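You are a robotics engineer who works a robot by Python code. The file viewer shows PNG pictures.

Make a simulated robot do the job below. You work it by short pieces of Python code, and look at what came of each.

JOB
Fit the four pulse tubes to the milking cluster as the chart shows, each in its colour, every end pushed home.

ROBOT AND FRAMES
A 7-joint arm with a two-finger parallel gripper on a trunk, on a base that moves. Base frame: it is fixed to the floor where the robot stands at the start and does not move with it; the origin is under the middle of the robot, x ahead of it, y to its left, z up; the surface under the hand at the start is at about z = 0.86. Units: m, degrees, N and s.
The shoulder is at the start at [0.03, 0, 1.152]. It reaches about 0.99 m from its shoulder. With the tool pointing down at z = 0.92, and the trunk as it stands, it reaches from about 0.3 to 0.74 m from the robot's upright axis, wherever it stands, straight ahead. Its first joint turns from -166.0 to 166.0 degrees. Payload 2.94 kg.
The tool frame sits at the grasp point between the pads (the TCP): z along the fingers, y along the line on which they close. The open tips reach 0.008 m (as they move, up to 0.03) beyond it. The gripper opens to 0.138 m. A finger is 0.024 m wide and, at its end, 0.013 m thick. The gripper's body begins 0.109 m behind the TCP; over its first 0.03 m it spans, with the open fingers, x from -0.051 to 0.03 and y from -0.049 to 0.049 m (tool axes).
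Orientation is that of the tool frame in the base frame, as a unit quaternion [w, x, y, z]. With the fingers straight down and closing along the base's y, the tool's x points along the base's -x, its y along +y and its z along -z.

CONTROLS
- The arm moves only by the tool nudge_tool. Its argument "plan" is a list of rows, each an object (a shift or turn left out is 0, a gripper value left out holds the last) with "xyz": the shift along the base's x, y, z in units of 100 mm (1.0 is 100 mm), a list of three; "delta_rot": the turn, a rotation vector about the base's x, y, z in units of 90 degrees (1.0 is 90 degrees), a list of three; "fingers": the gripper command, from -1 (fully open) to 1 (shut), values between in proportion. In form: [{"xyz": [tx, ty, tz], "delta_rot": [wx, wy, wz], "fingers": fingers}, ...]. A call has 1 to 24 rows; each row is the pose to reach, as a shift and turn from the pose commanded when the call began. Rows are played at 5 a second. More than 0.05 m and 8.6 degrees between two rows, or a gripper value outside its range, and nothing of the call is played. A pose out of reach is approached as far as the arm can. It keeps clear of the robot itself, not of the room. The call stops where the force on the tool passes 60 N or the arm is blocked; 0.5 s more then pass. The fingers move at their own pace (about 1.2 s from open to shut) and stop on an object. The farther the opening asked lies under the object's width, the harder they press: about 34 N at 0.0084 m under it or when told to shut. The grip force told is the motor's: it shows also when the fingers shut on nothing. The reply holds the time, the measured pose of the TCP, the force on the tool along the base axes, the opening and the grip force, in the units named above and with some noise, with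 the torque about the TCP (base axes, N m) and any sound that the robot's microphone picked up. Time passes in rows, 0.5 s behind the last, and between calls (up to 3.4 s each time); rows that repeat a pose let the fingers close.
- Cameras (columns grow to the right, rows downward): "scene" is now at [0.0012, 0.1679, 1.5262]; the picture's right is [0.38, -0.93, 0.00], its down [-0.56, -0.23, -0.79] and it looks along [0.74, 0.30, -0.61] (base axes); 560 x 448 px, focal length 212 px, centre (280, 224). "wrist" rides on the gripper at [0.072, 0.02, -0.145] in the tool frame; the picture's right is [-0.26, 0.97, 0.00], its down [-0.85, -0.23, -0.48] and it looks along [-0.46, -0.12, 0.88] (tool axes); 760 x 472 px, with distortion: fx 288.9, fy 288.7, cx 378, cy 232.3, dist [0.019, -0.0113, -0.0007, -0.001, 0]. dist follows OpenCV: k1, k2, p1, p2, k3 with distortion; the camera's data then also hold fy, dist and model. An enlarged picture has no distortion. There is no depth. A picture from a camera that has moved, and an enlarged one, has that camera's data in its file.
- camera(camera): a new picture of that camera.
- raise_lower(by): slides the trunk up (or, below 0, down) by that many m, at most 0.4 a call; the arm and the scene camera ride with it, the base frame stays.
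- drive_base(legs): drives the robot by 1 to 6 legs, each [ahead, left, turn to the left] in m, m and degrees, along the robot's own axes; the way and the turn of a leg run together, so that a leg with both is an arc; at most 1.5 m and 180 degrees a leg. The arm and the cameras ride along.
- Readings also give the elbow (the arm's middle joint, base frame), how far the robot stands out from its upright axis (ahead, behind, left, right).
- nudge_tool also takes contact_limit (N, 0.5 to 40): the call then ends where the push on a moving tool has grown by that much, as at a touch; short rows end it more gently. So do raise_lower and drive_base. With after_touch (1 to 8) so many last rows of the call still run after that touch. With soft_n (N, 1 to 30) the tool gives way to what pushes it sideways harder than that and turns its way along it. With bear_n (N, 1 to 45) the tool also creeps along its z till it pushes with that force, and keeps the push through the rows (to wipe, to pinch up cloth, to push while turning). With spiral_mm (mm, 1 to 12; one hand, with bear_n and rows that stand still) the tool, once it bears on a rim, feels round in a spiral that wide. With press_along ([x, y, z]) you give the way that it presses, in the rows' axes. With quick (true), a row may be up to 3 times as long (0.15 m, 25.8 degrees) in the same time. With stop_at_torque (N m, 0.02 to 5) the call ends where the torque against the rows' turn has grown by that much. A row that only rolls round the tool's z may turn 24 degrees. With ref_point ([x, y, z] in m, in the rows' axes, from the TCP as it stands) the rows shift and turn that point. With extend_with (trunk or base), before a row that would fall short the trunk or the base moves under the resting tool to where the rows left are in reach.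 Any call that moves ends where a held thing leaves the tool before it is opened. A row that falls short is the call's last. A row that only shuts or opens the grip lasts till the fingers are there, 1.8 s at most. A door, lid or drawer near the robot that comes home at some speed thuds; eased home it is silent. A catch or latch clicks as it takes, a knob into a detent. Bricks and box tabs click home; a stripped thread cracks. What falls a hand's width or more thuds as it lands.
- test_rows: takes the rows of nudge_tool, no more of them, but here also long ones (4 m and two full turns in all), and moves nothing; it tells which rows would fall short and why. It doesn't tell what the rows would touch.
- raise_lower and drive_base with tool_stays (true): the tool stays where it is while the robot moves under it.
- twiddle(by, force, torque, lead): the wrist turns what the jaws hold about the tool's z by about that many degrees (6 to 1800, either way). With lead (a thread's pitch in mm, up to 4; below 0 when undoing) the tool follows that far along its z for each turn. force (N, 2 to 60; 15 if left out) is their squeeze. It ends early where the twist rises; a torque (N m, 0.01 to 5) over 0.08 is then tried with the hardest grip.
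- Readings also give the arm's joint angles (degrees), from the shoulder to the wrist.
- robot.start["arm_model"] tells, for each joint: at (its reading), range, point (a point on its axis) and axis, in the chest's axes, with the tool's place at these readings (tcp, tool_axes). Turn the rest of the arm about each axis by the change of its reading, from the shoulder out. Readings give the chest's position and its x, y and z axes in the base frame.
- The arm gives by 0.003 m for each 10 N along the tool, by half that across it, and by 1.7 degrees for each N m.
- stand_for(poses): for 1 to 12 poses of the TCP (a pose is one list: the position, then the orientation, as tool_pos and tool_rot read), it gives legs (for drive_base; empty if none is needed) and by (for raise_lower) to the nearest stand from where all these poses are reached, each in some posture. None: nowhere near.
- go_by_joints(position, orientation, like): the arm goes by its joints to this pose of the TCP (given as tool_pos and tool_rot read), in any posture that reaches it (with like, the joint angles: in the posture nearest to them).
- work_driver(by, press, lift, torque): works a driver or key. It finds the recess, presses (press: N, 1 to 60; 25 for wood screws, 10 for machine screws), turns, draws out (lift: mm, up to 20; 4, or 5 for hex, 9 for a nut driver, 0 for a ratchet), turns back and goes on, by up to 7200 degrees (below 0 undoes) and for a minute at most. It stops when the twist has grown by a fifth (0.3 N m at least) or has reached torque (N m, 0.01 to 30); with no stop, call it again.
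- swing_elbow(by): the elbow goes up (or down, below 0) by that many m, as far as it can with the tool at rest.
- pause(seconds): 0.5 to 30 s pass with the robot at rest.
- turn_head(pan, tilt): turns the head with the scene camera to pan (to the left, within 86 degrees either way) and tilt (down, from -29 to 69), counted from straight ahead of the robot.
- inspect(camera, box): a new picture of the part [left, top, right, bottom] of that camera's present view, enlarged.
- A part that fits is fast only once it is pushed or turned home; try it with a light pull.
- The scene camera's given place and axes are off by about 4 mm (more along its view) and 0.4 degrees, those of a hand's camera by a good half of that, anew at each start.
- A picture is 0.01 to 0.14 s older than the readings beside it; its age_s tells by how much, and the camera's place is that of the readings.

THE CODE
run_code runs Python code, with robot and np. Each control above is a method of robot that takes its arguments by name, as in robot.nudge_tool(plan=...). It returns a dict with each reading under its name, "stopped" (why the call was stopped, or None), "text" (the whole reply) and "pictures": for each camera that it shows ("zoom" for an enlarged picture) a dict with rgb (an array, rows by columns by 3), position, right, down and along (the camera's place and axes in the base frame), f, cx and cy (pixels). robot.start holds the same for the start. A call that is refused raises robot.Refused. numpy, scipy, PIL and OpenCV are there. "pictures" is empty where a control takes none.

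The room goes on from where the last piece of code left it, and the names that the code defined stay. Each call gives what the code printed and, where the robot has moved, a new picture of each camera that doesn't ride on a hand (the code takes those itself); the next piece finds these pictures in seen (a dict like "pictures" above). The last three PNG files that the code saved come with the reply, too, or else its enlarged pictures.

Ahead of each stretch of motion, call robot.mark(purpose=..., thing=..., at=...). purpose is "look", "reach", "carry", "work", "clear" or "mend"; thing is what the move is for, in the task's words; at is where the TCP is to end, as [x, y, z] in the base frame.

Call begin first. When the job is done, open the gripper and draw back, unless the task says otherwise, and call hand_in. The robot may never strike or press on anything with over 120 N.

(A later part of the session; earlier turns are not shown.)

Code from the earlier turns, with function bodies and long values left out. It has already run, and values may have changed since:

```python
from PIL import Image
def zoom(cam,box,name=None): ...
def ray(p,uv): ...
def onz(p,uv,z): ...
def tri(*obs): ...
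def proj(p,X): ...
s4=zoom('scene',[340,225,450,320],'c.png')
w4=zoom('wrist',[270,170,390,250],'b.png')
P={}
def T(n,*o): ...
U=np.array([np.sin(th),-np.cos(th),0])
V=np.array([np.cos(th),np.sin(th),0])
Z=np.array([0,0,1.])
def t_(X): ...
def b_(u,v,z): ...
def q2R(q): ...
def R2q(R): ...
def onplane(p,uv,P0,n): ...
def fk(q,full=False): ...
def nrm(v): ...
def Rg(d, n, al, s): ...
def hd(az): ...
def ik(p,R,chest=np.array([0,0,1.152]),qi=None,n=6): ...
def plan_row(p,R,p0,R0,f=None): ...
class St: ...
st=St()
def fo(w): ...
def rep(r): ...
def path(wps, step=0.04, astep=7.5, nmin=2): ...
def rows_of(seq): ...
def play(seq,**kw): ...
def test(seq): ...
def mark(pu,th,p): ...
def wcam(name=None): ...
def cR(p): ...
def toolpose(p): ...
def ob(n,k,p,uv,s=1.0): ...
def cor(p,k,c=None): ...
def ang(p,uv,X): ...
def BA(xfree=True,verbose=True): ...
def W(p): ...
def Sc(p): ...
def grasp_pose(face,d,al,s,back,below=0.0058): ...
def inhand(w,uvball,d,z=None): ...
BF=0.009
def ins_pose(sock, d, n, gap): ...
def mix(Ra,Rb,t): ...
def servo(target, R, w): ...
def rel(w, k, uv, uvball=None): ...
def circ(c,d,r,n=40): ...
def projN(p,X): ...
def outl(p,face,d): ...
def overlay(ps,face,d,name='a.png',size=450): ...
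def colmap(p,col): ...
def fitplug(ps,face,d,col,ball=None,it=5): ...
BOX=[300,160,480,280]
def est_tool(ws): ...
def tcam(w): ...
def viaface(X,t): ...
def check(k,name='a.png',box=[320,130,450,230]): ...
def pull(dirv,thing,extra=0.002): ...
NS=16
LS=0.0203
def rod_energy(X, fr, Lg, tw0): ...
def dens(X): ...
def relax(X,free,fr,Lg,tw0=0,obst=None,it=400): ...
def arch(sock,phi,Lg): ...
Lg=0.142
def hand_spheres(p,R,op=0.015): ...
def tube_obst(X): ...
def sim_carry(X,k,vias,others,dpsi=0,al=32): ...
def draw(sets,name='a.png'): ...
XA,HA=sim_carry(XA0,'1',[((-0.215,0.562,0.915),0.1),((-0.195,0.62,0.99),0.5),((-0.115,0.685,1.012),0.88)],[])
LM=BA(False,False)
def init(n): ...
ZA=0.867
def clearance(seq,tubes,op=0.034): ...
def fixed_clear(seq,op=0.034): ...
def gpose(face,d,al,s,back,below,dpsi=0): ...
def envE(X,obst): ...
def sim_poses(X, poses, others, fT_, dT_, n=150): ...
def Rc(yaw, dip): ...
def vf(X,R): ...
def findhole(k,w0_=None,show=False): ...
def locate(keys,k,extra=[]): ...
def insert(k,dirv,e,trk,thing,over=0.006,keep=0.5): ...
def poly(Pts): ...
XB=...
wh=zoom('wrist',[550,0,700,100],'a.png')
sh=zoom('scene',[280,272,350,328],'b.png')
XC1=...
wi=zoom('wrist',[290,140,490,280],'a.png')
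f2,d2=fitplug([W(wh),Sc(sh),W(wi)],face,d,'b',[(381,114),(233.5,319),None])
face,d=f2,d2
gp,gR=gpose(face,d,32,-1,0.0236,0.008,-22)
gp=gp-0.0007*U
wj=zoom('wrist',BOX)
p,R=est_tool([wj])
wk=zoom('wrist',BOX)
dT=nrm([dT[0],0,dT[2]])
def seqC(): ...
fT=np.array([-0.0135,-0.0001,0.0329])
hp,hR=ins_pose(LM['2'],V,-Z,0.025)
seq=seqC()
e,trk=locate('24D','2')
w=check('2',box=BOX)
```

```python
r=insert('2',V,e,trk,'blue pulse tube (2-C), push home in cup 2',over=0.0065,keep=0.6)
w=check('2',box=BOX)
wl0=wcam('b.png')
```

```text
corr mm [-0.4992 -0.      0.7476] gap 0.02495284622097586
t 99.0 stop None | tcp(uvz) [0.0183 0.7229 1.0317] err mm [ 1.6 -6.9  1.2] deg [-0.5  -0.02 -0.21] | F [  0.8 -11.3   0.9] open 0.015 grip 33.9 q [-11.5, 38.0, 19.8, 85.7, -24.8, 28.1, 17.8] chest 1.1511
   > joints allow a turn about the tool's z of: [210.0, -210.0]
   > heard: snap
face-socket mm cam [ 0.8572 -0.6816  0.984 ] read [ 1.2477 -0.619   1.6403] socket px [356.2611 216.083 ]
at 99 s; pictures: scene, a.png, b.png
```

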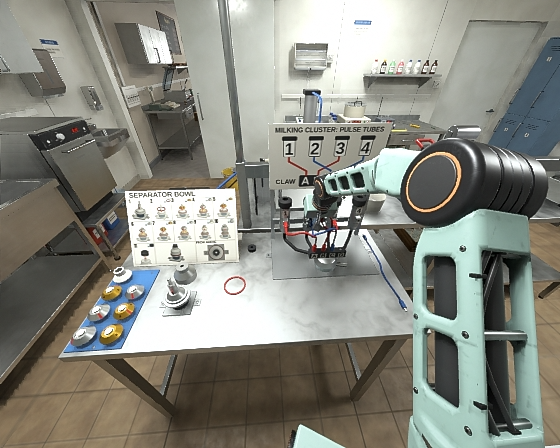

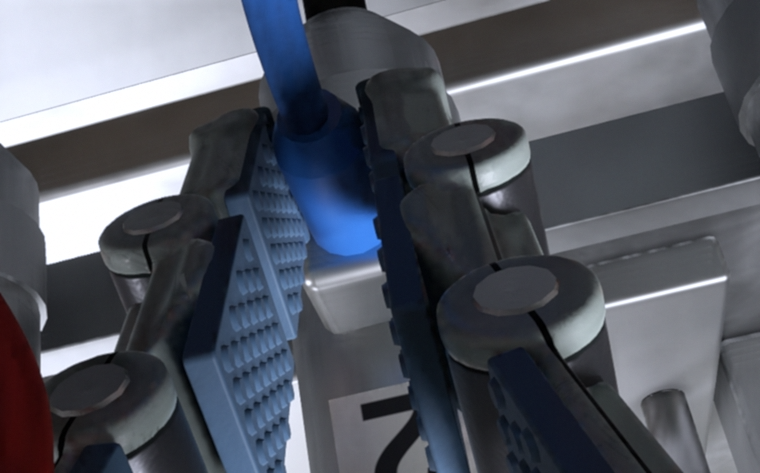

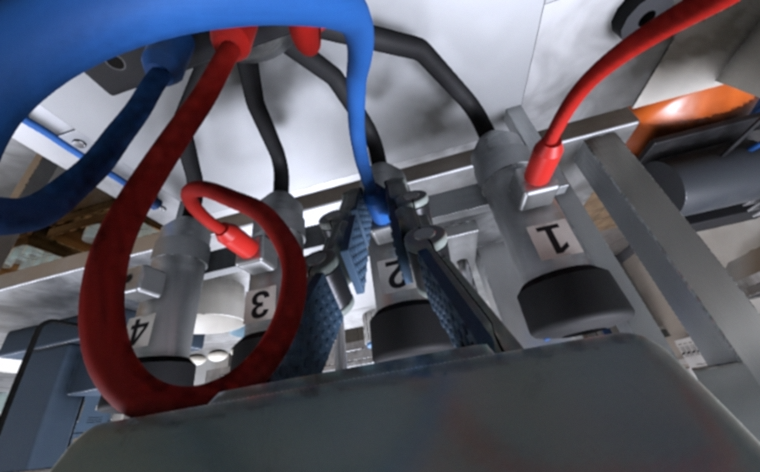

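```python
F2,mv=pull(V,'blue pulse tube (2-C), light pull at cup 2',0.0045)
if F2>1.5 and mv<0.002:
    mark('clear','blue pulse tube (2-C), cup end',st.p)
    r=play([(st.p+0.002*V,st.R,fo(0.032))])
wm=wcam('b.png')
sn=zoom('scene',[365,272,435,328],'a.png')
f0=P['B2N_face']+b_(0.004,0.003,0); f0[2]=ZA; d0=nrm(P['B2N_tip']-P['B2N_back'])
face,d=fitplug([W(w4),Sc(s4)],f0,d0,'b',[(97,206.5),(334.5,405.5)],it=8)
overlay([W(w4),Sc(s4),Sc(sn)],face,d,'c.png',300)
```

```text
t 100.0 stop None | tcp(uvz) [0.0183 0.7227 1.0313] err mm [1.6 2.3 0.8] deg [ 0.12  0.07 -0.16] | F [ 1.5  4.1 -0.8] open 0.015 grip 34.1 q [-11.5, 37.2, 19.5, 87.2, -25.0, 26.5, 18.2] chest 1.1501
   > joints allow a turn about the tool's z of: [210.0, -220.0]
pull N 4.1 moved mm 0.2
t 100.9 stop None | tcp(uvz) [0.0157 0.723  1.0315] err mm [-1.1  0.6  1. ] deg [ 0.09 -0.04 -0.19] | F [-0.5 -0.9  0.6] open 0.0315 grip 0.0 q [-11.6, 37.2, 19.4, 87.1, -25.1, 26.5, 18.3] chest 1.1509
   > joints allow a turn about the tool's z of: [210.0, -220.0]
face [0.299  0.4456 0.8659] d [ 0.0371 -0.9967 -0.0724] n [92, 66] rms 0.64 off [-0.1 -0.1 -0.   0.1  0.1  0. ]
at 101 s; pictures: scene, b.png, a.png, c.png
```

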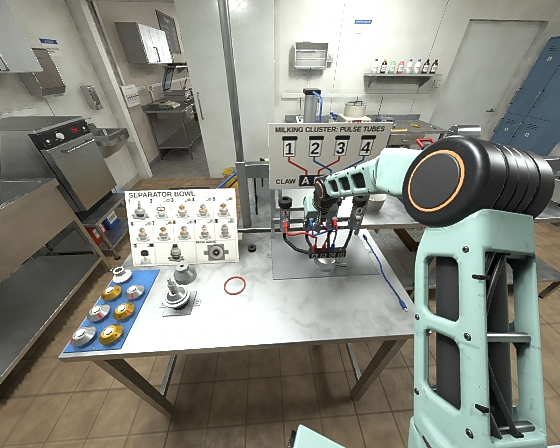

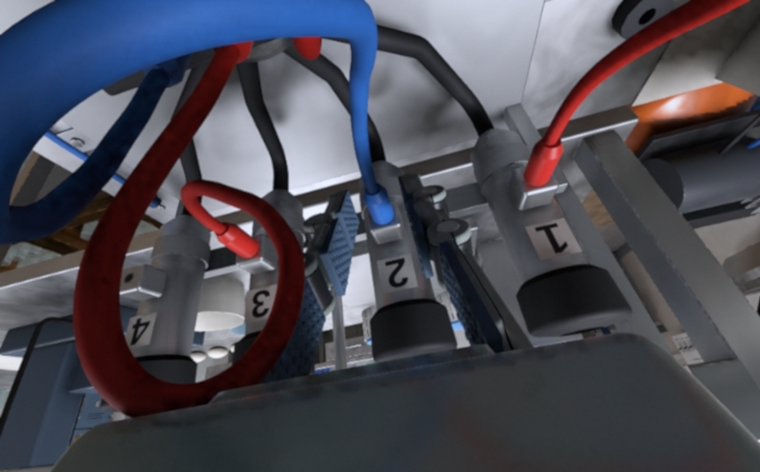

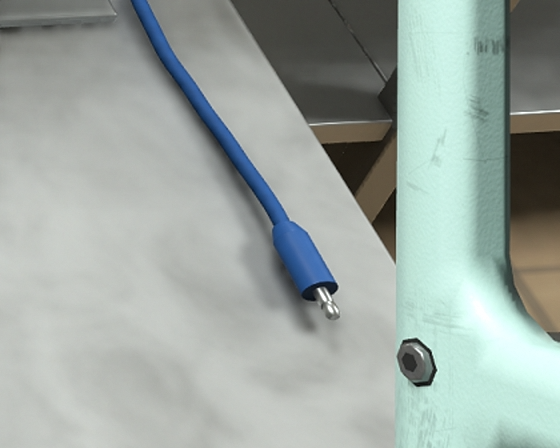

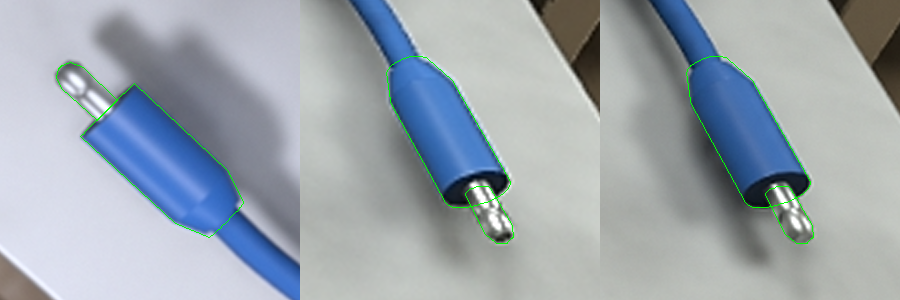

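```python
XC=XC1
def canti(F,dv,ground=True):
    X=[F,F-0.031*dv]
    for i in range(NS+1):
        a=min(0.06*(i+1),0.5); X.append(X[-1]+(LS if i<NS else 0.031)*(-np.cos(a)*dv-np.sin(a)*Z))
    return relax(np.array(X),range(2,NS+3),None,Lg,it=1500)[0]
X=canti(np.array([0.3,0.7,1.4]),np.array([0,1.,0])); print('free droop',X[-1]-X[0],nrm(X[-1]-X[-2]))
XD0=canti(t_(LM['4']),np.array([0,1.,0])); dD=nrm(XD0[-1]-XD0[-2]); print(XD0[-1],dD)
dTp=nrm([np.cos(np.radians(42)),0,np.sin(np.radians(42))]); fTp=np.array([0.007,0,0.036])
sets=[]
for az,dpsi in ((60,15),(40,15)):
    g_,R0=gpose(b_(*XD0[-1]),b_(*dD),42,1,0.0207,0.006,dpsi); R1=Rg(-Z,hd(az),42,1); print(t_(R0[:,0]),t_(R0[:,1]),t_(R0[:,2]),ik(g_,R0,n=2))
    PD=[(XD0[-1],R0),(XD0[-1]+[0,0.01,0.05],mix(R0,R1,0.15)),((0.15,0.53,0.99),mix(R0,R1,0.7)),((0.122,0.625,0.99),R1),(t_(LM['D'])+[0,0,0.02],R1),(t_(LM['D']),R1)]
    XD1,HD1=sim_poses(XD0,PD,[XB,XC],fTp,dTp); sets.append([(XA,'red',4),(XB,'orange',4),(XC,'blue',4),(XD1,'cyan',4),(HD1[-1],'black',2)]+[(H,'gray',1) for H in HD1[::16]])
draw(sets)
fB2=face.copy(); fB2[2]=ZA; dB2=nrm([d[0],d[1],0])
for al in (18,25,32):
    gp,gR=grasp_pose(fB2,dB2,al,-1,0.003+0.024*np.cos(np.radians(al)),0.0058); print(al,ik(gp,gR,n=3),ik(LM['4']-0.03*V+0.025*Z,Rg(V,-Z,al,-1),n=2))
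```

```text
free droop [ 0.     -0.181  -0.3036] [ 0.     -0.2022 -0.9793]
[0.218  0.3983 0.8689] [ 0.     -0.9647 -0.2633]
[ 0.1732 -0.8871  0.4279] [-0.9659 -0.0681  0.2497] [-0.1923 -0.4565 -0.8687] (array([ -0.,  52.,  -3.,  82.,  -0.,  76., -35.]), 0.0)
twist -198.46350446732907
[ 0.1732 -0.8871  0.4279] [-0.9659 -0.0681  0.2497] [-0.1923 -0.4565 -0.8687] (array([ -0.,  52.,  -3.,  82.,  -0.,  76., -35.]), 0.0)
twist -181.5766253006654
18 (array([-27.,  66., -55.,  78.,  39.,  74., 124.]), 0.0) (array([ -5.,  51.,   4.,  55.,   2.,  57., -19.]), 0.0)
25 (array([-25.,  69., -52.,  68.,  33.,  81., 130.]), 0.0) (array([ -7.,  45.,  -2.,  67.,  13.,  45., -27.]), 0.0)
32 (array([-21.,  73., -48.,  58.,  27.,  89., 135.]), 0.0) (array([  2.,  42.,  11.,  76.,   6.,  32., -25.]), 0.0)
at 101 s; pictures: a.png
```

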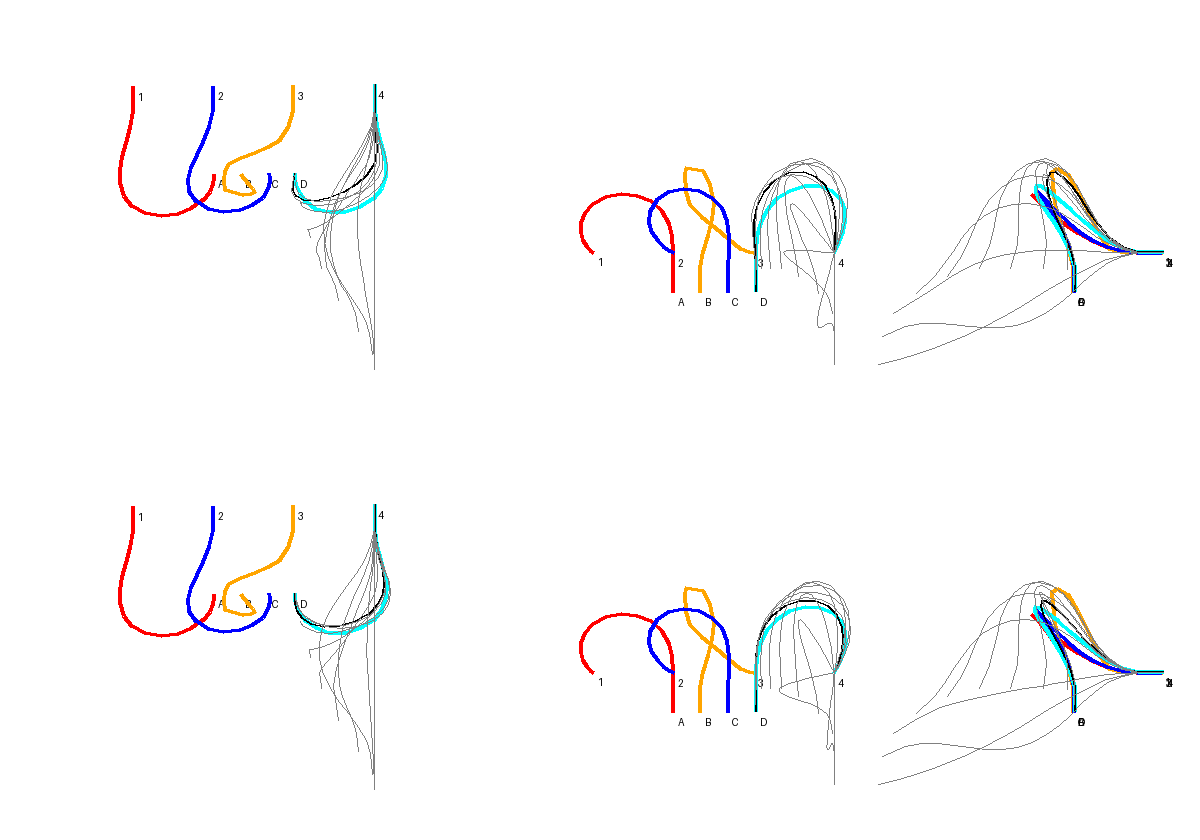

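```python
def Rc(yaw,dip,al=32):
    d_=hd(yaw)*np.cos(np.radians(dip))-Z*np.sin(np.radians(dip)); return Rg(d_,-Z,al,-1)
gp,gR=grasp_pose(fB2,dB2,25,-1,0.0248,0.0058); print(t_(gp))
seq1=path([(st.p+b_(-0.002,-0.012,0.05),st.R),(b_(0.02,0.685,1.165),Rc(-12,0,29))],step=0.04)
sv=(st.p,st.R,st.f); st.p,st.R,st.f=seq1[-1]
seq2=path([(b_(0.15,0.62,1.17),Rc(-65,0,26)),(b_(0.275,0.51,1.06),Rc(-135,0,25),fo(0.034)),(gp+0.06*Z,Rc(-172,0,25)),(gp+0.025*Z,gR)],step=0.04,astep=8.2)
st.p,st.R,st.f=sv
print(len(seq1),len(seq2)); test(seq1+seq2); clearance(seq1+seq2,[XA,XB,XC]); fixed_clear(seq1+seq2)
```

```text
[0.298  0.4712 0.8914]
5 22
27 rows: every row is in reach
tube clearance mm [ 19.  35.  43.  50.  53.  53.  54.  54.  61.  65.  75.  87. 100. 115.
 127. 117. 109. 105. 106. 114. 125. 139. 151. 165. 169. 170. 170.]
fixture clearance mm [ 24.  32.  40.  58.  71.  74.  80.  87.  94. 102. 110. 120. 130. 140.
 151. 163. 176. 173. 160. 149. 139. 133. 130. 133. 140. 146. 145.]
at 101 s; pictures: scene
```

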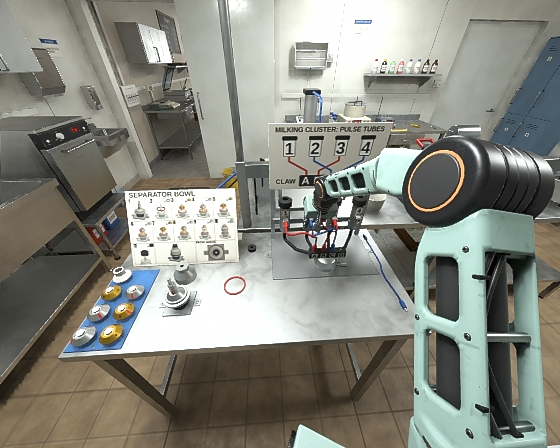

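```python
mark('clear','blue pulse tube (2-C), cup end',seq1[-1][0])
r=play(seq1)
wm=wcam('b.png')
sm=zoom('scene',[270,175,380,263],'c.png')
```

```text
t 102.4 stop None | tcp(uvz) [0.0204 0.6851 1.1655] err mm [0.4 0.1 0.5] deg [ 0.2   0.08 -0.09] | F [ 1.7 -0.1 -0.3] open 0.0315 grip 0.0 q [-13.1, 26.0, 20.5, 80.8, -22.6, 48.0, 27.5] chest 1.153
   > joints allow a turn about the tool's z of: [190.0, -220.0]
at 102 s; pictures: scene, b.png, c.png
```

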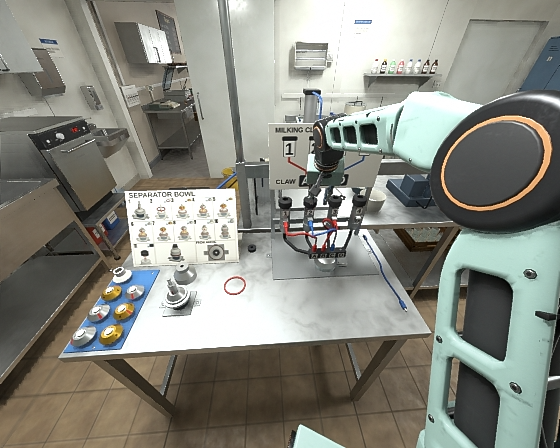

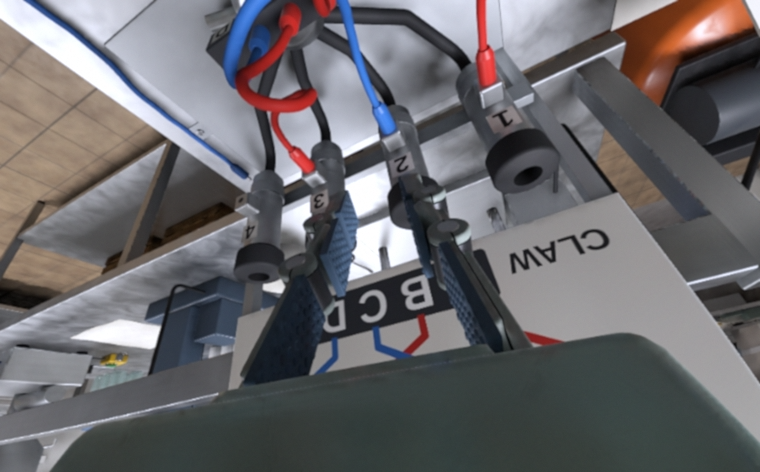

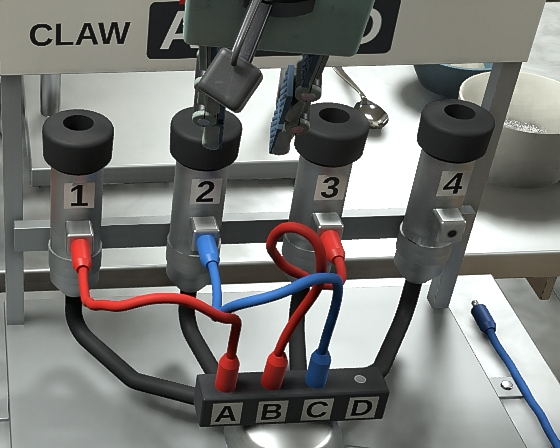

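```python
mark('reach','blue pulse tube (4-D), cup end',gp)
r=play(seq2)
wn=zoom('wrist',[300,140,480,260]);wn0=wcam('a.png')
so=zoom('scene',[365,272,435,328])
f2,d2=fitplug([W(wn),Sc(sn)],fB2,dB2,'b',[None,(331.5,311)],it=8)
overlay([W(wn),Sc(sn),Sc(so)],f2,d2,'c.png',300)
```

```text
t 107.3 stop None | tcp(uvz) [0.2987 0.4732 0.9153] err mm [ 0.7  2.1 -1.1] deg [-0.22 -0.07 -0.14] | F [ 0.3 -0.6 -0.1] open 0.0315 grip 0.2 q [-7.0, 56.8, -15.4, 67.4, 0.0, 78.6, 148.7] chest 1.1527
   > joints allow a turn about the tool's z of: [50.0, -350.0]
face [0.2971 0.4452 0.8681] d [-0.0064 -1.      0.0026] n [87, 67] rms 0.49 off [ 0.2  0.6  0.  -0.2 -0.6 -0. ]
at 107 s; pictures: scene, a.png, c.png
```

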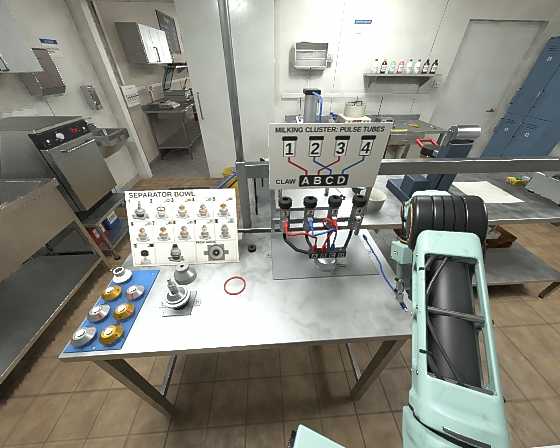

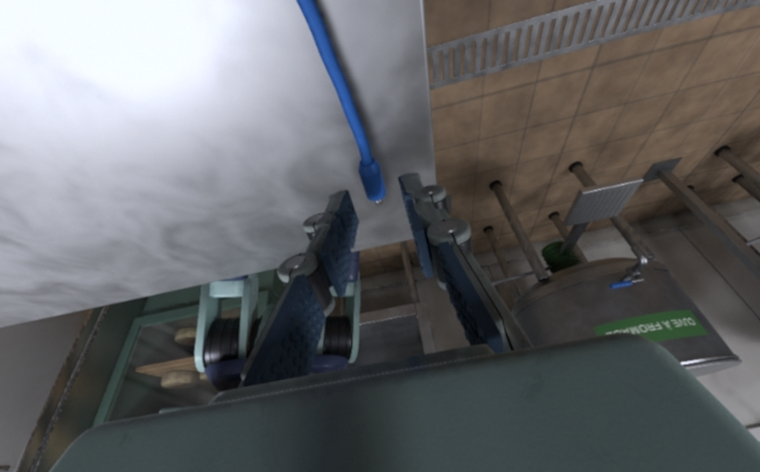

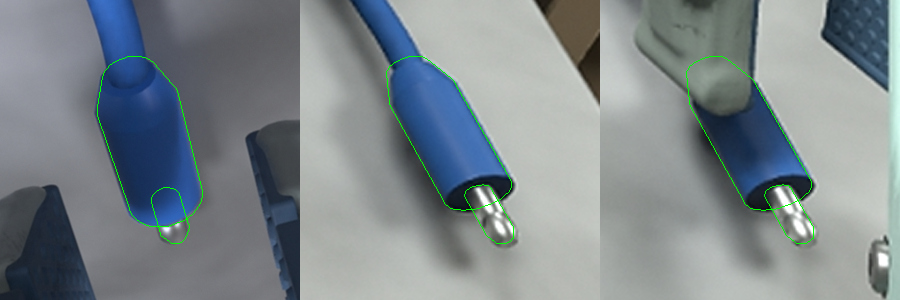

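```python
face=b_(0.2975,0.4450,0.8674); d=nrm([d2[0],d2[1],0])
gp,gR=grasp_pose(face,d,25,-1,0.0243,0.0061)
mark('reach','blue pulse tube (4-D), cup end',gp)
r=play(path([(gp,gR)],step=0.006),contact_limit=4)
wj=zoom('wrist',BOX)
if not r['stopped']:
    r=play([(st.p,st.R,1.0)])
wk=zoom('wrist',BOX)
p,R=est_tool([wj,wk]); fT=R.T@(face-p); dT=R.T@d; print(fT,dT); fT[1]=-0.0001; dT=nrm([dT[0],0,dT[2]])
overlay([tcam(wj),tcam(wk)],fT,dT,'c.png',400)
ballT=fT+BF*dT
hp,hR=ins_pose(LM['4'],V,-Z,0.025)
def seqD(): return path([vf((0.295,0.455,0.95),Rc(190,0,25)),vf((0.315,0.47,1.10),Rc(222,0,25)),vf((0.35,0.54,1.17),Rc(270,0,25)),vf((0.295,0.655,1.15),Rc(325,0,25)),vf((0.228,0.718,1.05),Rc(353,0,25)),(hp,hR)],step=0.046,astep=8.4)
seq=seqD();test(seq); clearance(seq,[XA,XB,XC],0.015); fixed_clear(seq,0.015)
```

```text
t 108.8 stop None | tcp(uvz) [0.2979 0.4721 0.8931] err mm [0.3 1.9 1.6] deg [-0.32  0.07  0.16] | F [-0.6  0.3  1.2] open 0.0315 grip 0.0 q [-6.7, 59.1, -15.5, 67.2, 1.2, 77.0, 150.3] chest 1.1527
   > joints allow a turn about the tool's z of: [50.0, -350.0]
t 109.6 stop None | tcp(uvz) [0.298 0.472 0.893] err mm [0.3 1.9 1.5] deg [-0.4   0.1  -0.33] | F [ 0.  -0.9 -0.2] open 0.0147 grip 33.9 q [-6.6, 59.2, -15.5, 67.1, 1.4, 77.2, 150.6] chest 1.1527
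   > mean force: [-0.12, -0.04, 0.18]
   > joints allow a turn about the tool's z of: [50.0, -350.0]
[-0.0134 -0.0004  0.0335] [-0.9041  0.0059  0.4273]
24 rows: would fall short: row 24 (row 24: the arm is stretched; short by 0.016 m and 260.0 degrees; another posture of the arm reaches the last pose; with extend_with the robot looks for a place from which the rows are in reach)
tube clearance mm [165. 162. 166. 177. 180. 183. 185. 191. 199. 207. 213. 217. 217. 217.
 216. 215. 213. 211. 202. 185. 148. 110.  82.  74.]
fixture clearance mm [142. 133. 128. 138. 160. 184. 199. 206. 213. 221. 226. 229. 220. 207.
 193. 177. 159. 141. 123.  99.  73.  57.  45.  42.]
at 110 s; pictures: scene, c.png
```

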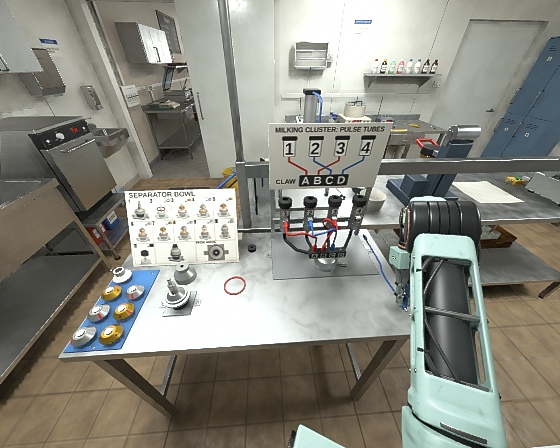

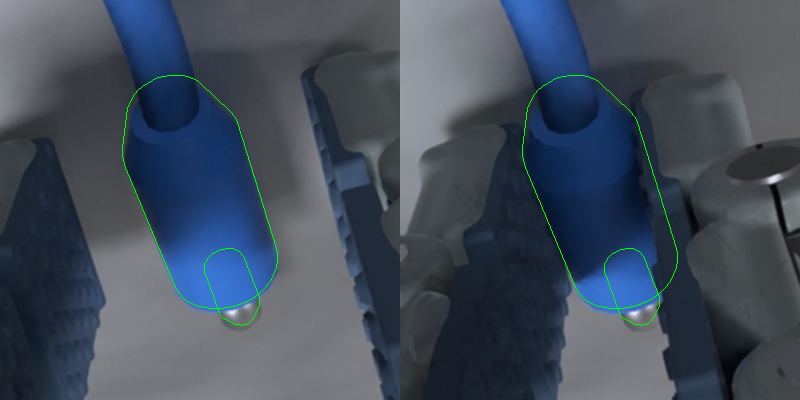

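```python
def rows_of(seq):
    rows=[plan_row(p,R,st.p,st.R,f) for p,R,f in seq]; prev=np.zeros(3)
    for r_ in rows:
        v=np.array(r_['delta_rot']); n=np.linalg.norm(v)
        if n>1:
            alt=v*(1-4/n)
            if np.linalg.norm(alt-prev)<np.linalg.norm(v-prev): v=alt
        r_['delta_rot']=[float(x) for x in v]; prev=v
    return rows
fT=np.array([-0.0139,-0.0001,0.0333]); ballT=fT+BF*dT
hp,hR=ins_pose(LM['4'],V,-Z,0.025)
seq=seqD();test(seq); print([np.round(r_['delta_rot'],3) for r_ in rows_of(seq)[-3:]])
```

```text
24 rows: every row is in reach
[array([ 0.   , -0.   ,  1.879]), array([-0.002, -0.001,  1.966]), array([-0.005, -0.002,  2.004])]
at 110 s; pictures: scene
```

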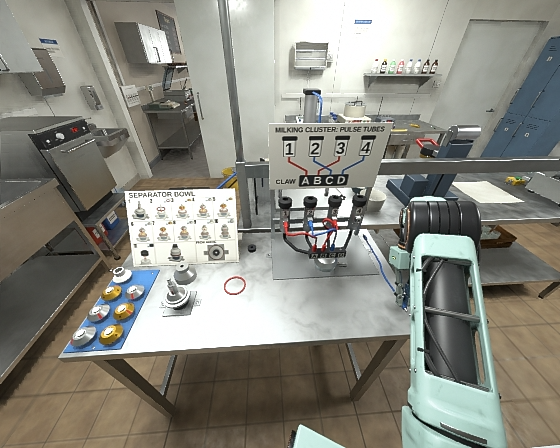

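```python
mark('carry','blue pulse tube (4-D), cup end',hp)
r=play(seq)
e,trk=locate('4D','4')
w=check('4',box=BOX);wl0=wcam('b.png')
overlay([tcam(wk),tcam(w)],fT,dT,'c.png',300)
```

```text
t 115.0 stop None | tcp(uvz) [0.2181 0.7022 1.0339] err mm [0.3 0.2 0.5] deg [ 0.15 -0.04  0.03] | F [-0.4 -0.2 -0.1] open 0.0147 grip 33.4 q [9.9, 43.9, 25.3, 74.0, -13.2, 41.1, -12.0] chest 1.1525
   > joints allow a turn about the tool's z of: [220.0, -180.0]
  4 5.3 res mm 0.02;
shift [-0.9873  0.2358  0.1891] face-socket mm [  0.2927 -23.8719  -0.9204] track [ 0.2579  1.0131 -1.0486]
face-socket mm cam [  1.28   -24.1077  -1.1095] read [  0.2871 -24.6561   0.5943] socket px [387.6014 301.2287]
at 115 s; pictures: scene, a.png, b.png, c.png
```

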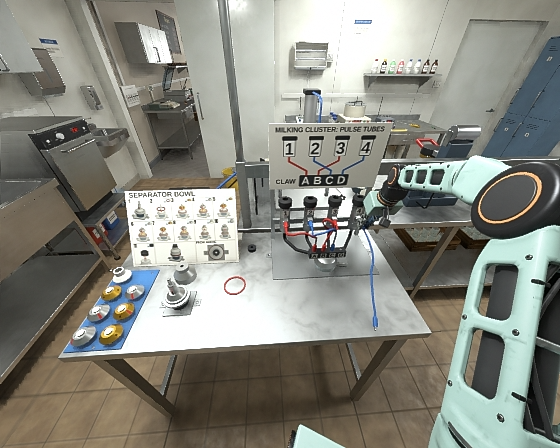

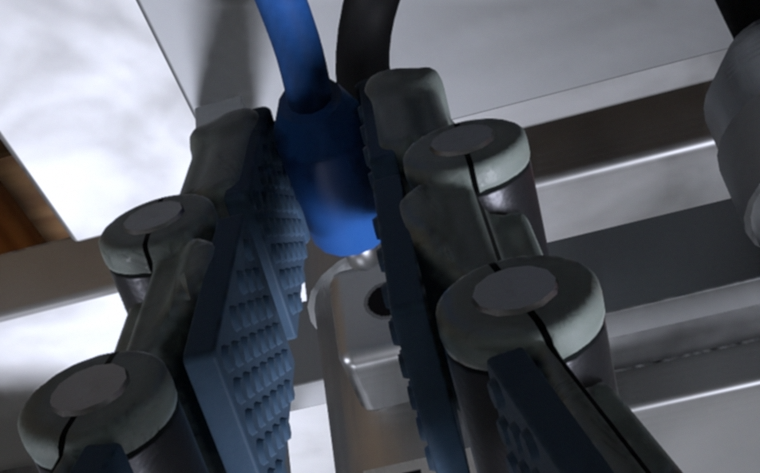

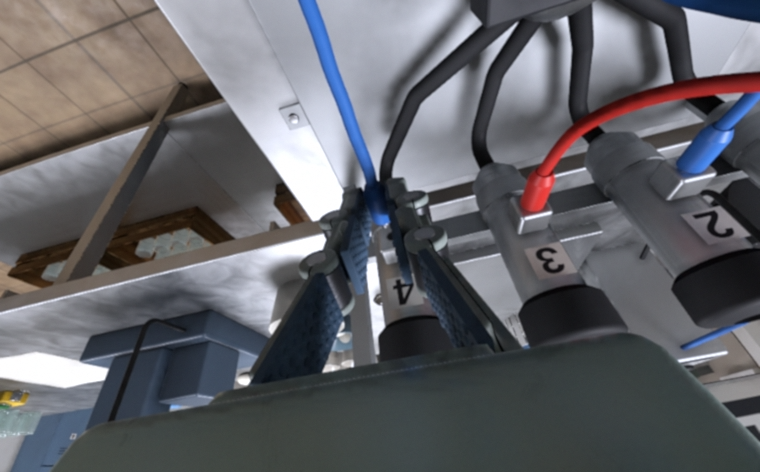

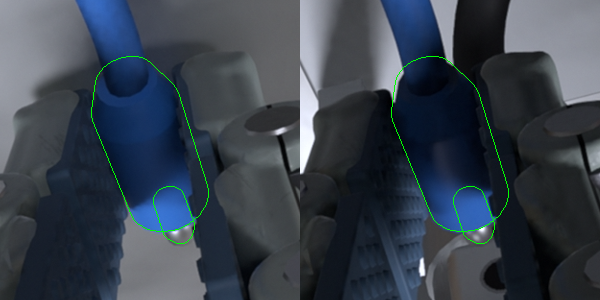

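```python
dl=b_(0,-0.0008,0.0007)
r=insert('4',V,e+dl,trk+dl,'blue pulse tube (4-D), push home in cup 4',over=0.0065,keep=0.6)
w=check('4',box=BOX)
sl=zoom('scene',[335,190,405,246],'b.png')
```

```text
corr mm [-0.1895 -0.      0.081 ] gap 0.02488502856153657
t 117.9 stop None | tcp(uvz) [0.2162 0.7281 1.0354] err mm [-1.5 -5.3  1.9] deg [-0.69  0.06 -0.11] | F [ -0.7 -14.8   3.5] open 0.0147 grip 33.5 q [6.7, 48.6, 24.2, 64.6, -13.9, 46.4, -11.5] chest 1.1524
   > joints allow a turn about the tool's z of: [210.0, -180.0]
   > heard: snap
face-socket mm cam [ 1.2019 -0.2803 -0.0899] read [-1.6202  0.8388  1.6465] socket px [359.1623 220.8163]
at 118 s; pictures: scene, a.png, b.png
```

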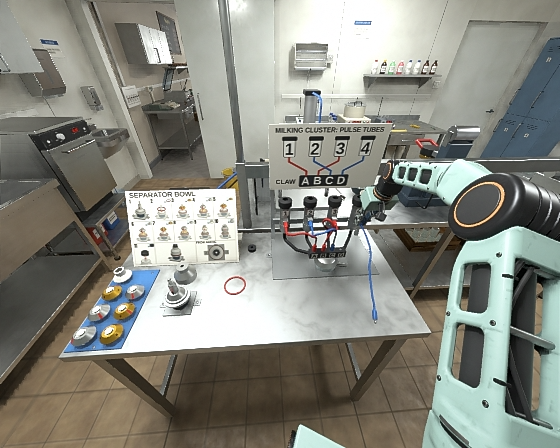

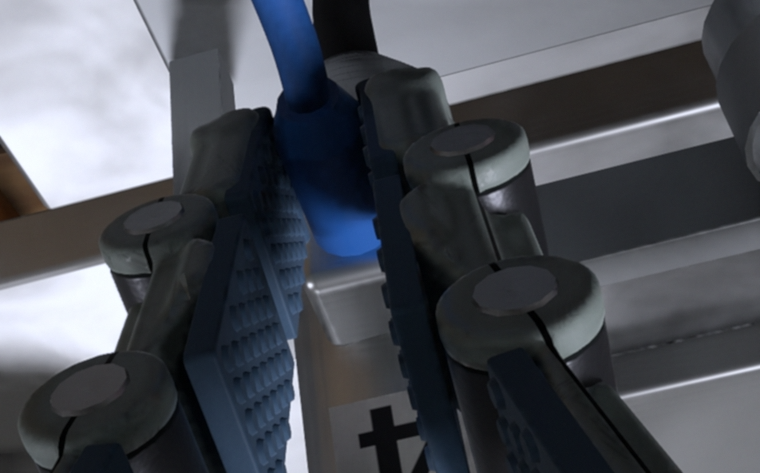

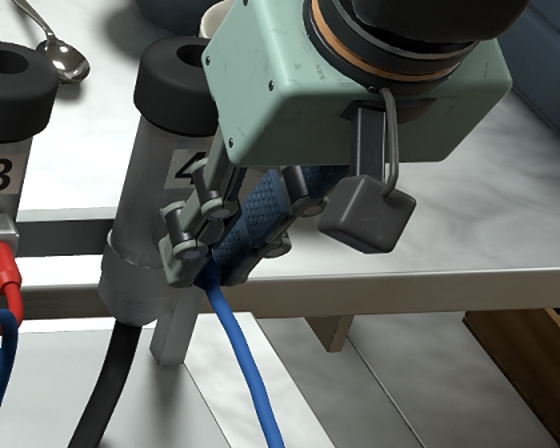

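```python
F2,mv=pull(V,'blue pulse tube (4-D), light pull at cup 4',0.0035)
if F2>1.5 and mv<0.002:
    mark('clear','blue pulse tube (4-D), cup end',st.p)
    r=play([(st.p+0.002*V,st.R,fo(0.034))])
sn=zoom('scene',[340,285,410,341],'a.png')
sl=zoom('scene',[290,195,450,335],'b.png')
```

```text
t 118.8 stop None | tcp(uvz) [0.2168 0.7253 1.0332] err mm [-0.9  1.9 -0.3] deg [ 0.5  -0.09 -0.07] | F [0.1 5.1 1.3] open 0.0147 grip 34.1 q [7.6, 47.0, 24.5, 67.9, -13.7, 43.3, -11.6] chest 1.1525
   > joints allow a turn about the tool's z of: [210.0, -180.0]
pull N 5.1 moved mm 2.8
at 119 s; pictures: scene, a.png, b.png
```

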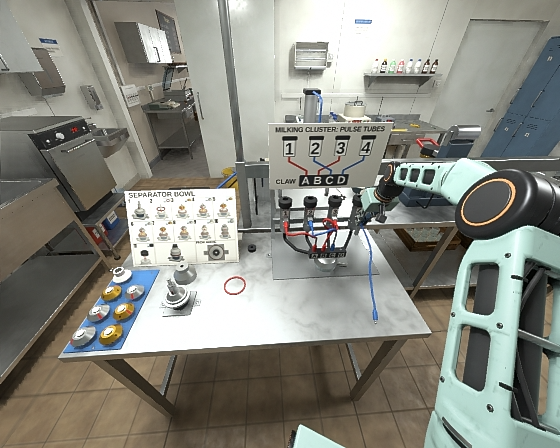

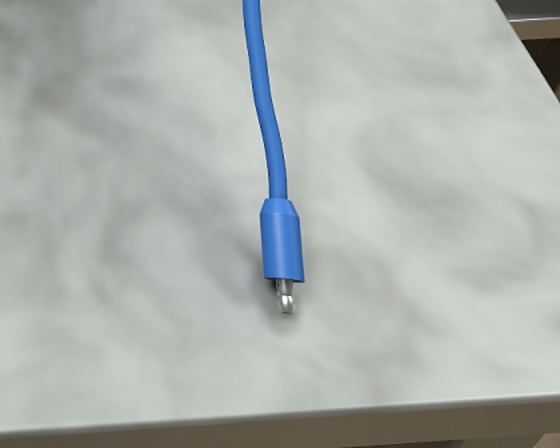

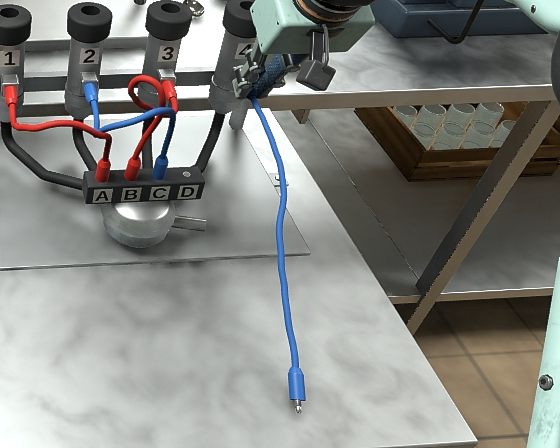

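```python
w2_=check('4',name=None,box=BOX)
A_=w['rgb'][60:400,220:460];B_=w2_['rgb'][60:400,220:460]
im=np.hstack([A_,B_]).astype(float); im=255*(im/255)**0.65
Image.fromarray(im.astype(np.uint8)).resize((960,680),Image.BICUBIC).save('a.png')
```

```text
face-socket mm cam [ 0.0363 -0.0766  0.7923] read [-1.051  -1.3773  0.1017] socket px [351.7616 217.6163]
at 119 s; pictures: a.png
```

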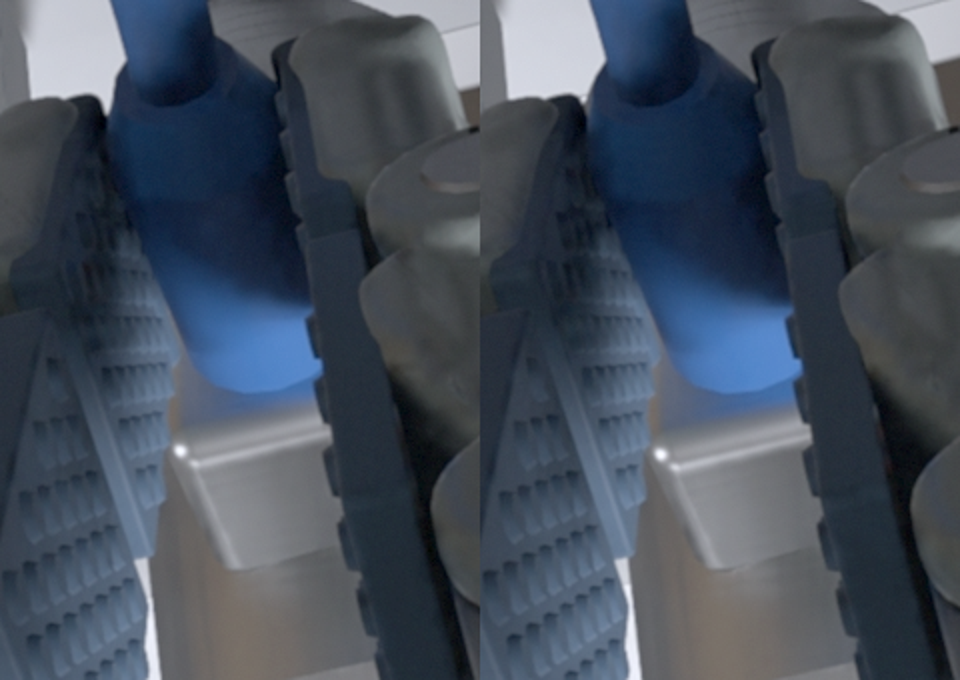

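```python
mark('clear','blue pulse tube (4-D), cup end',st.p)
r=play([(st.p+0.002*V,st.R,fo(0.034))])
sn=zoom('scene',[340,285,410,341],'a.png')
Bl=onz(Sc(sn),(287,303),0.8645); o,dr_=ray(Sc(sn),(278,202)); ts=np.linspace(0.6,1.0,4001); Pq=o+ts[:,None]*dr_; k=np.argmax(np.linalg.norm(Pq-Bl,axis=1)<0.040); d=nrm(Bl-Pq[k]); print(t_(Bl),t_(d))
for tilt in (10,16,22,28):
    tt=np.radians(tilt); Bl=onz(Sc(sn),(287,303),0.860+0.0073*np.cos(tt)-BF*np.sin(tt)); Bk=onz(Sc(sn),(278,202),Bl[2]+0.04*np.sin(tt)); print(tilt,t_(Bl),t_(nrm(Bl-Bk)),np.linalg.norm(Bl-Bk))
```

```text
t 119.5 stop None | tcp(uvz) [0.2181 0.7251 1.033 ] err mm [ 0.4 -0.3 -0.5] deg [ 0.27 -0.01 -0.19] | F [-0.   0.1  0.1] open 0.0337 grip 0.0 q [7.4, 47.3, 24.4, 67.5, -13.7, 43.9, -11.5] chest 1.1525
   > joints allow a turn about the tool's z of: [210.0, -180.0]
[0.1809 0.4035 0.8645] [ 0.0468 -0.6272 -0.7774]
10 [0.1803 0.403  0.8656] [-0.263  -0.9495 -0.1711] 0.04059947690734452
16 [0.1809 0.4035 0.8645] [-0.2203 -0.9334 -0.2832] 0.0389253188238247
22 [0.1815 0.4041 0.8634] [-0.1726 -0.9021 -0.3954] 0.03789497580931856
28 [0.182  0.4047 0.8622] [-0.1224 -0.8569 -0.5007] 0.037501773224476065
at 119 s; pictures: scene, a.png
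```

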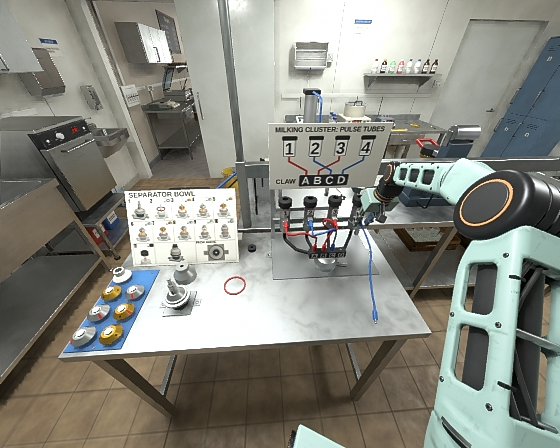

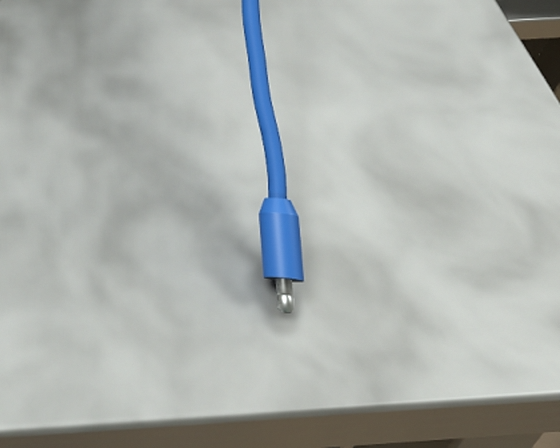

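```python
d=nrm(b_(-0.1726,-0.9021,-0.3954)); face=b_(0.1815,0.4041,0.8634)-BF*d
gp,gR=gpose(face,d,42,1,0.0210,0.0065)
pre=gp-0.02*gR[:,2]+0.02*Z
X_=XD0.copy(); X_[1:-1]+=np.linspace(0,1,NS+1)[:,None]**2*(t_(face-0.031*d)-X_[-2]); X_[-1]=t_(face); XD0=relax(X_,range(2,NS+1),None,Lg)[0]
seq=path([(st.p+b_(0,-0.015,0.035),st.R),(b_(0.21,0.58,1.05),mix(st.R,gR,0.45),fo(0.036)),(pre+b_(0.002,0.02,0.035),mix(st.R,gR,0.93)),(pre,gR)],step=0.035); test(seq); clearance(seq,[XA,XB,XC,XD0]); fixed_clear(seq)
mark('reach','blue pulse tube (4-D), claw end',gp)
r=play(seq)
wn=zoom('wrist',[300,140,480,260],'a.png')
so=zoom('scene',[340,285,410,341])
overlay([W(wn),Sc(sn),Sc(so)],face,d,'c.png',300)
```

```text
12 rows: every row is in reach
tube clearance mm [21. 33. 33. 35. 41. 49. 56. 59. 59. 53. 40. 32.]
fixture clearance mm [ 23.  45.  79.  86.  84.  88.  98. 104. 114. 129. 139. 132.]
t 122.2 stop None | tcp(uvz) [0.1879 0.4393 0.9394] err mm [-0.   1.8  1.1] deg [-0.14 -0.1   0.23] | F [-0.5 -0.1 -0.1] open 0.0366 grip 0.1 q [8.3, 40.2, 17.6, 93.8, -15.0, 67.1, 0.9] chest 1.1524
   > joints allow a turn about the tool's z of: [230.0, -210.0]
at 122 s; pictures: scene, a.png, c.png
```

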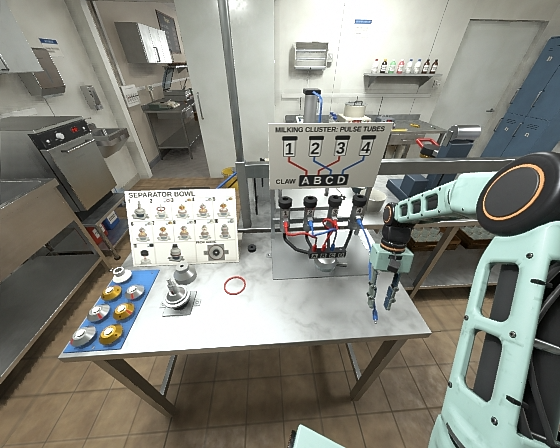

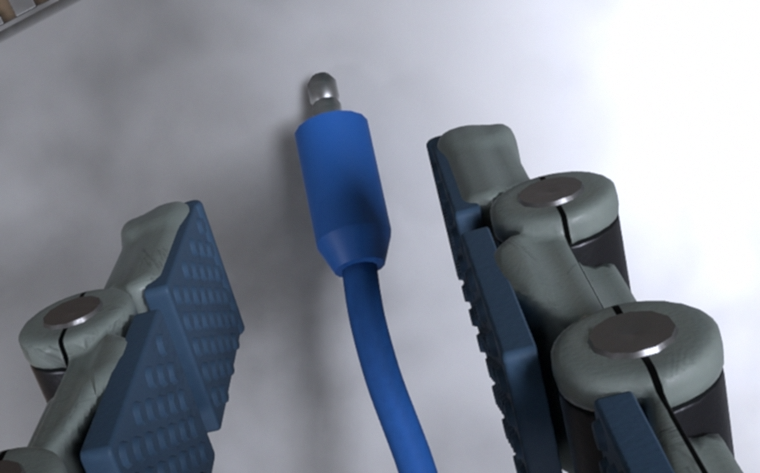

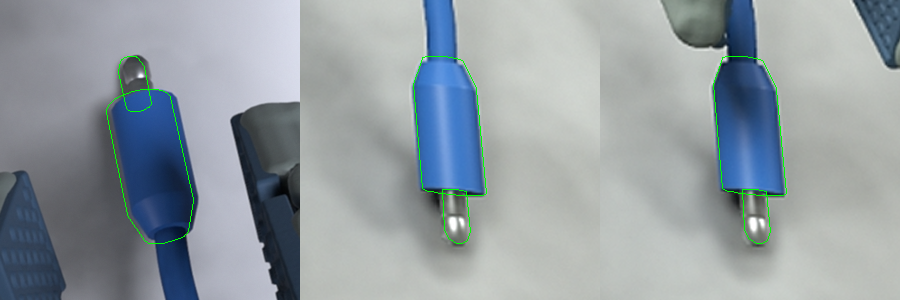

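```python
face,d=fitplug([W(wn),Sc(so)],face,d,'b',[(322,88),(287,303)])
gp,gR=gpose(face,d,42,1,0.0215,0.008); gp=gp-0.0008*V
mark('reach','blue pulse tube (4-D), claw end',gp)
r=play(path([(gp,gR)],step=0.01))
wj=zoom('wrist',[310,140,470,280])
p,R=est_tool([wj]); fT=R.T@(face-p); dT=R.T@d; print(fT,dT)
r=play([(st.p,st.R,1.0)])
wk=zoom('wrist',[310,140,470,280])
fT[1]=-0.0001; dT=nrm([dT[0],0,dT[2]]); ballT=fT+BF*dT
overlay([tcam(wj),tcam(wk)],fT,dT,'c.png',400)
hp,hR=ins_pose(LM['D'],-Z,hd(52),0.022)
def seqD(): return path([viaface(b_(0.183,0.425,0.905),0.15),viaface(b_(0.165,0.51,0.98),0.7),viaface(b_(0.133,0.60,0.993),0.97),viaface(b_(0.121,0.638,0.989),1),(hp,hR)],step=0.035)
seq=seqD(); test(seq); clearance(seq+[(hp-0.022*Z,hR,1)],[XA,XB,XC],0.015); fixed_clear(seq,0.015)
```

```text
face [0.1822 0.4126 0.8673] d [-0.1652 -0.8826 -0.44  ] n [88, 97] rms 0.93 off [ 0.2  0.2  0.1 -0.2 -0.2 -0.1]
t 123.6 stop None | tcp(uvz) [0.1872 0.4311 0.8991] err mm [ 1.5  0.8 -0.4] deg [-0.08  0.1  -0.09] | F [-0.6  0.1  0. ] open 0.0366 grip 0.1 q [8.6, 41.7, 16.8, 98.7, -16.1, 58.1, 1.6] chest 1.1522
   > joints allow a turn about the tool's z of: [230.0, -210.0]
[0.0096 0.0009 0.036 ] [ 0.7404 -0.0017  0.6719]
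t 124.3 stop None | tcp(uvz) [0.1872 0.4311 0.899 ] err mm [ 1.5  0.8 -0.5] deg [-0.08  0.1  -0.09] | F [0.5 0.1 0. ] open 0.0148 grip 34.0 q [8.6, 41.7, 16.8, 98.7, -16.1, 58.0, 1.6] chest 1.1522
   > mean force: [-0.02, 0.01, -0.02]
   > joints allow a turn about the tool's z of: [230.0, -210.0]
14 rows: every row is in reach
tube clearance mm [118. 129. 136. 143. 151. 158. 156. 141. 126. 104.  77.  49.  23.  15.
  17.]
fixture clearance mm [133. 149. 145. 139. 133. 124. 116. 108.  99.  87.  65.  46.  36.  28.]
at 124 s; pictures: scene, c.png
```

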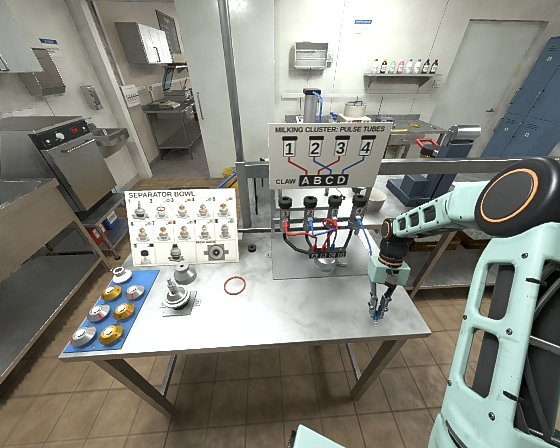

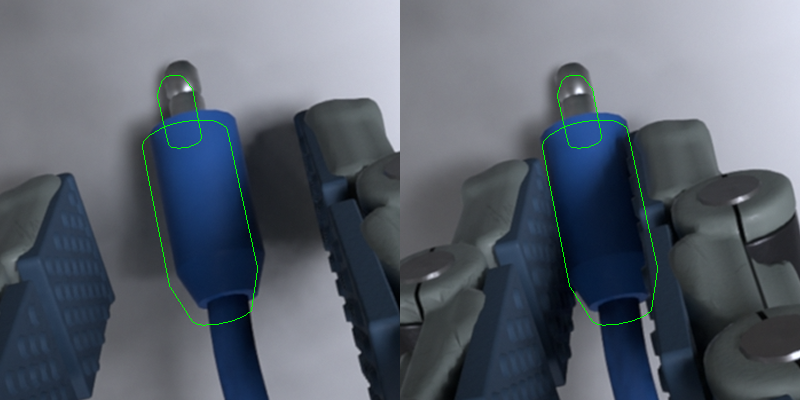

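```python
fT=np.array([0.0112,-0.0001,0.0369]); ballT=fT+BF*dT
hp,hR=ins_pose(LM['D'],-Z,hd(52),0.022)
seq=seqD()
mark('carry','blue pulse tube (4-D), claw end',hp)
r=play(seq)
e,trk=locate('D','D')
w=check('D');wq=wcam('b.png')
sg=zoom('scene',[310,225,370,273])
p,R=toolpose(w)
overlay([W(w),Sc(sg)],LM['D']+e,R@dT,'c.png',400)
print(proj(W(w),p+R@ballT))
```

```text
t 127.6 stop None | tcp(uvz) [0.134  0.6314 1.0169] err mm [-0.9  1.1  1.5] deg [0.17 0.27 0.09] | F [ 0.4 -0.3  0.2] open 0.0148 grip 34.0 q [40.5, 57.3, 57.5, 88.0, 3.1, 43.0, -83.4] chest 1.1525
   > joints allow a turn about the tool's z of: [290.0, -130.0]
  D 10.3 res mm 0.02;
shift [-0.2119 -0.8006 -0.6738] face-socket mm [-0.2376  1.5899 22.9084] track [-0.1676  1.5059  0.8416]
face-socket mm cam [-0.0258  2.3905 23.5822] read [-0.9894  1.2085 23.5349] socket px [302.3013  75.9067]
[311.138  177.0353]
at 128 s; pictures: scene, a.png, b.png, c.png
```

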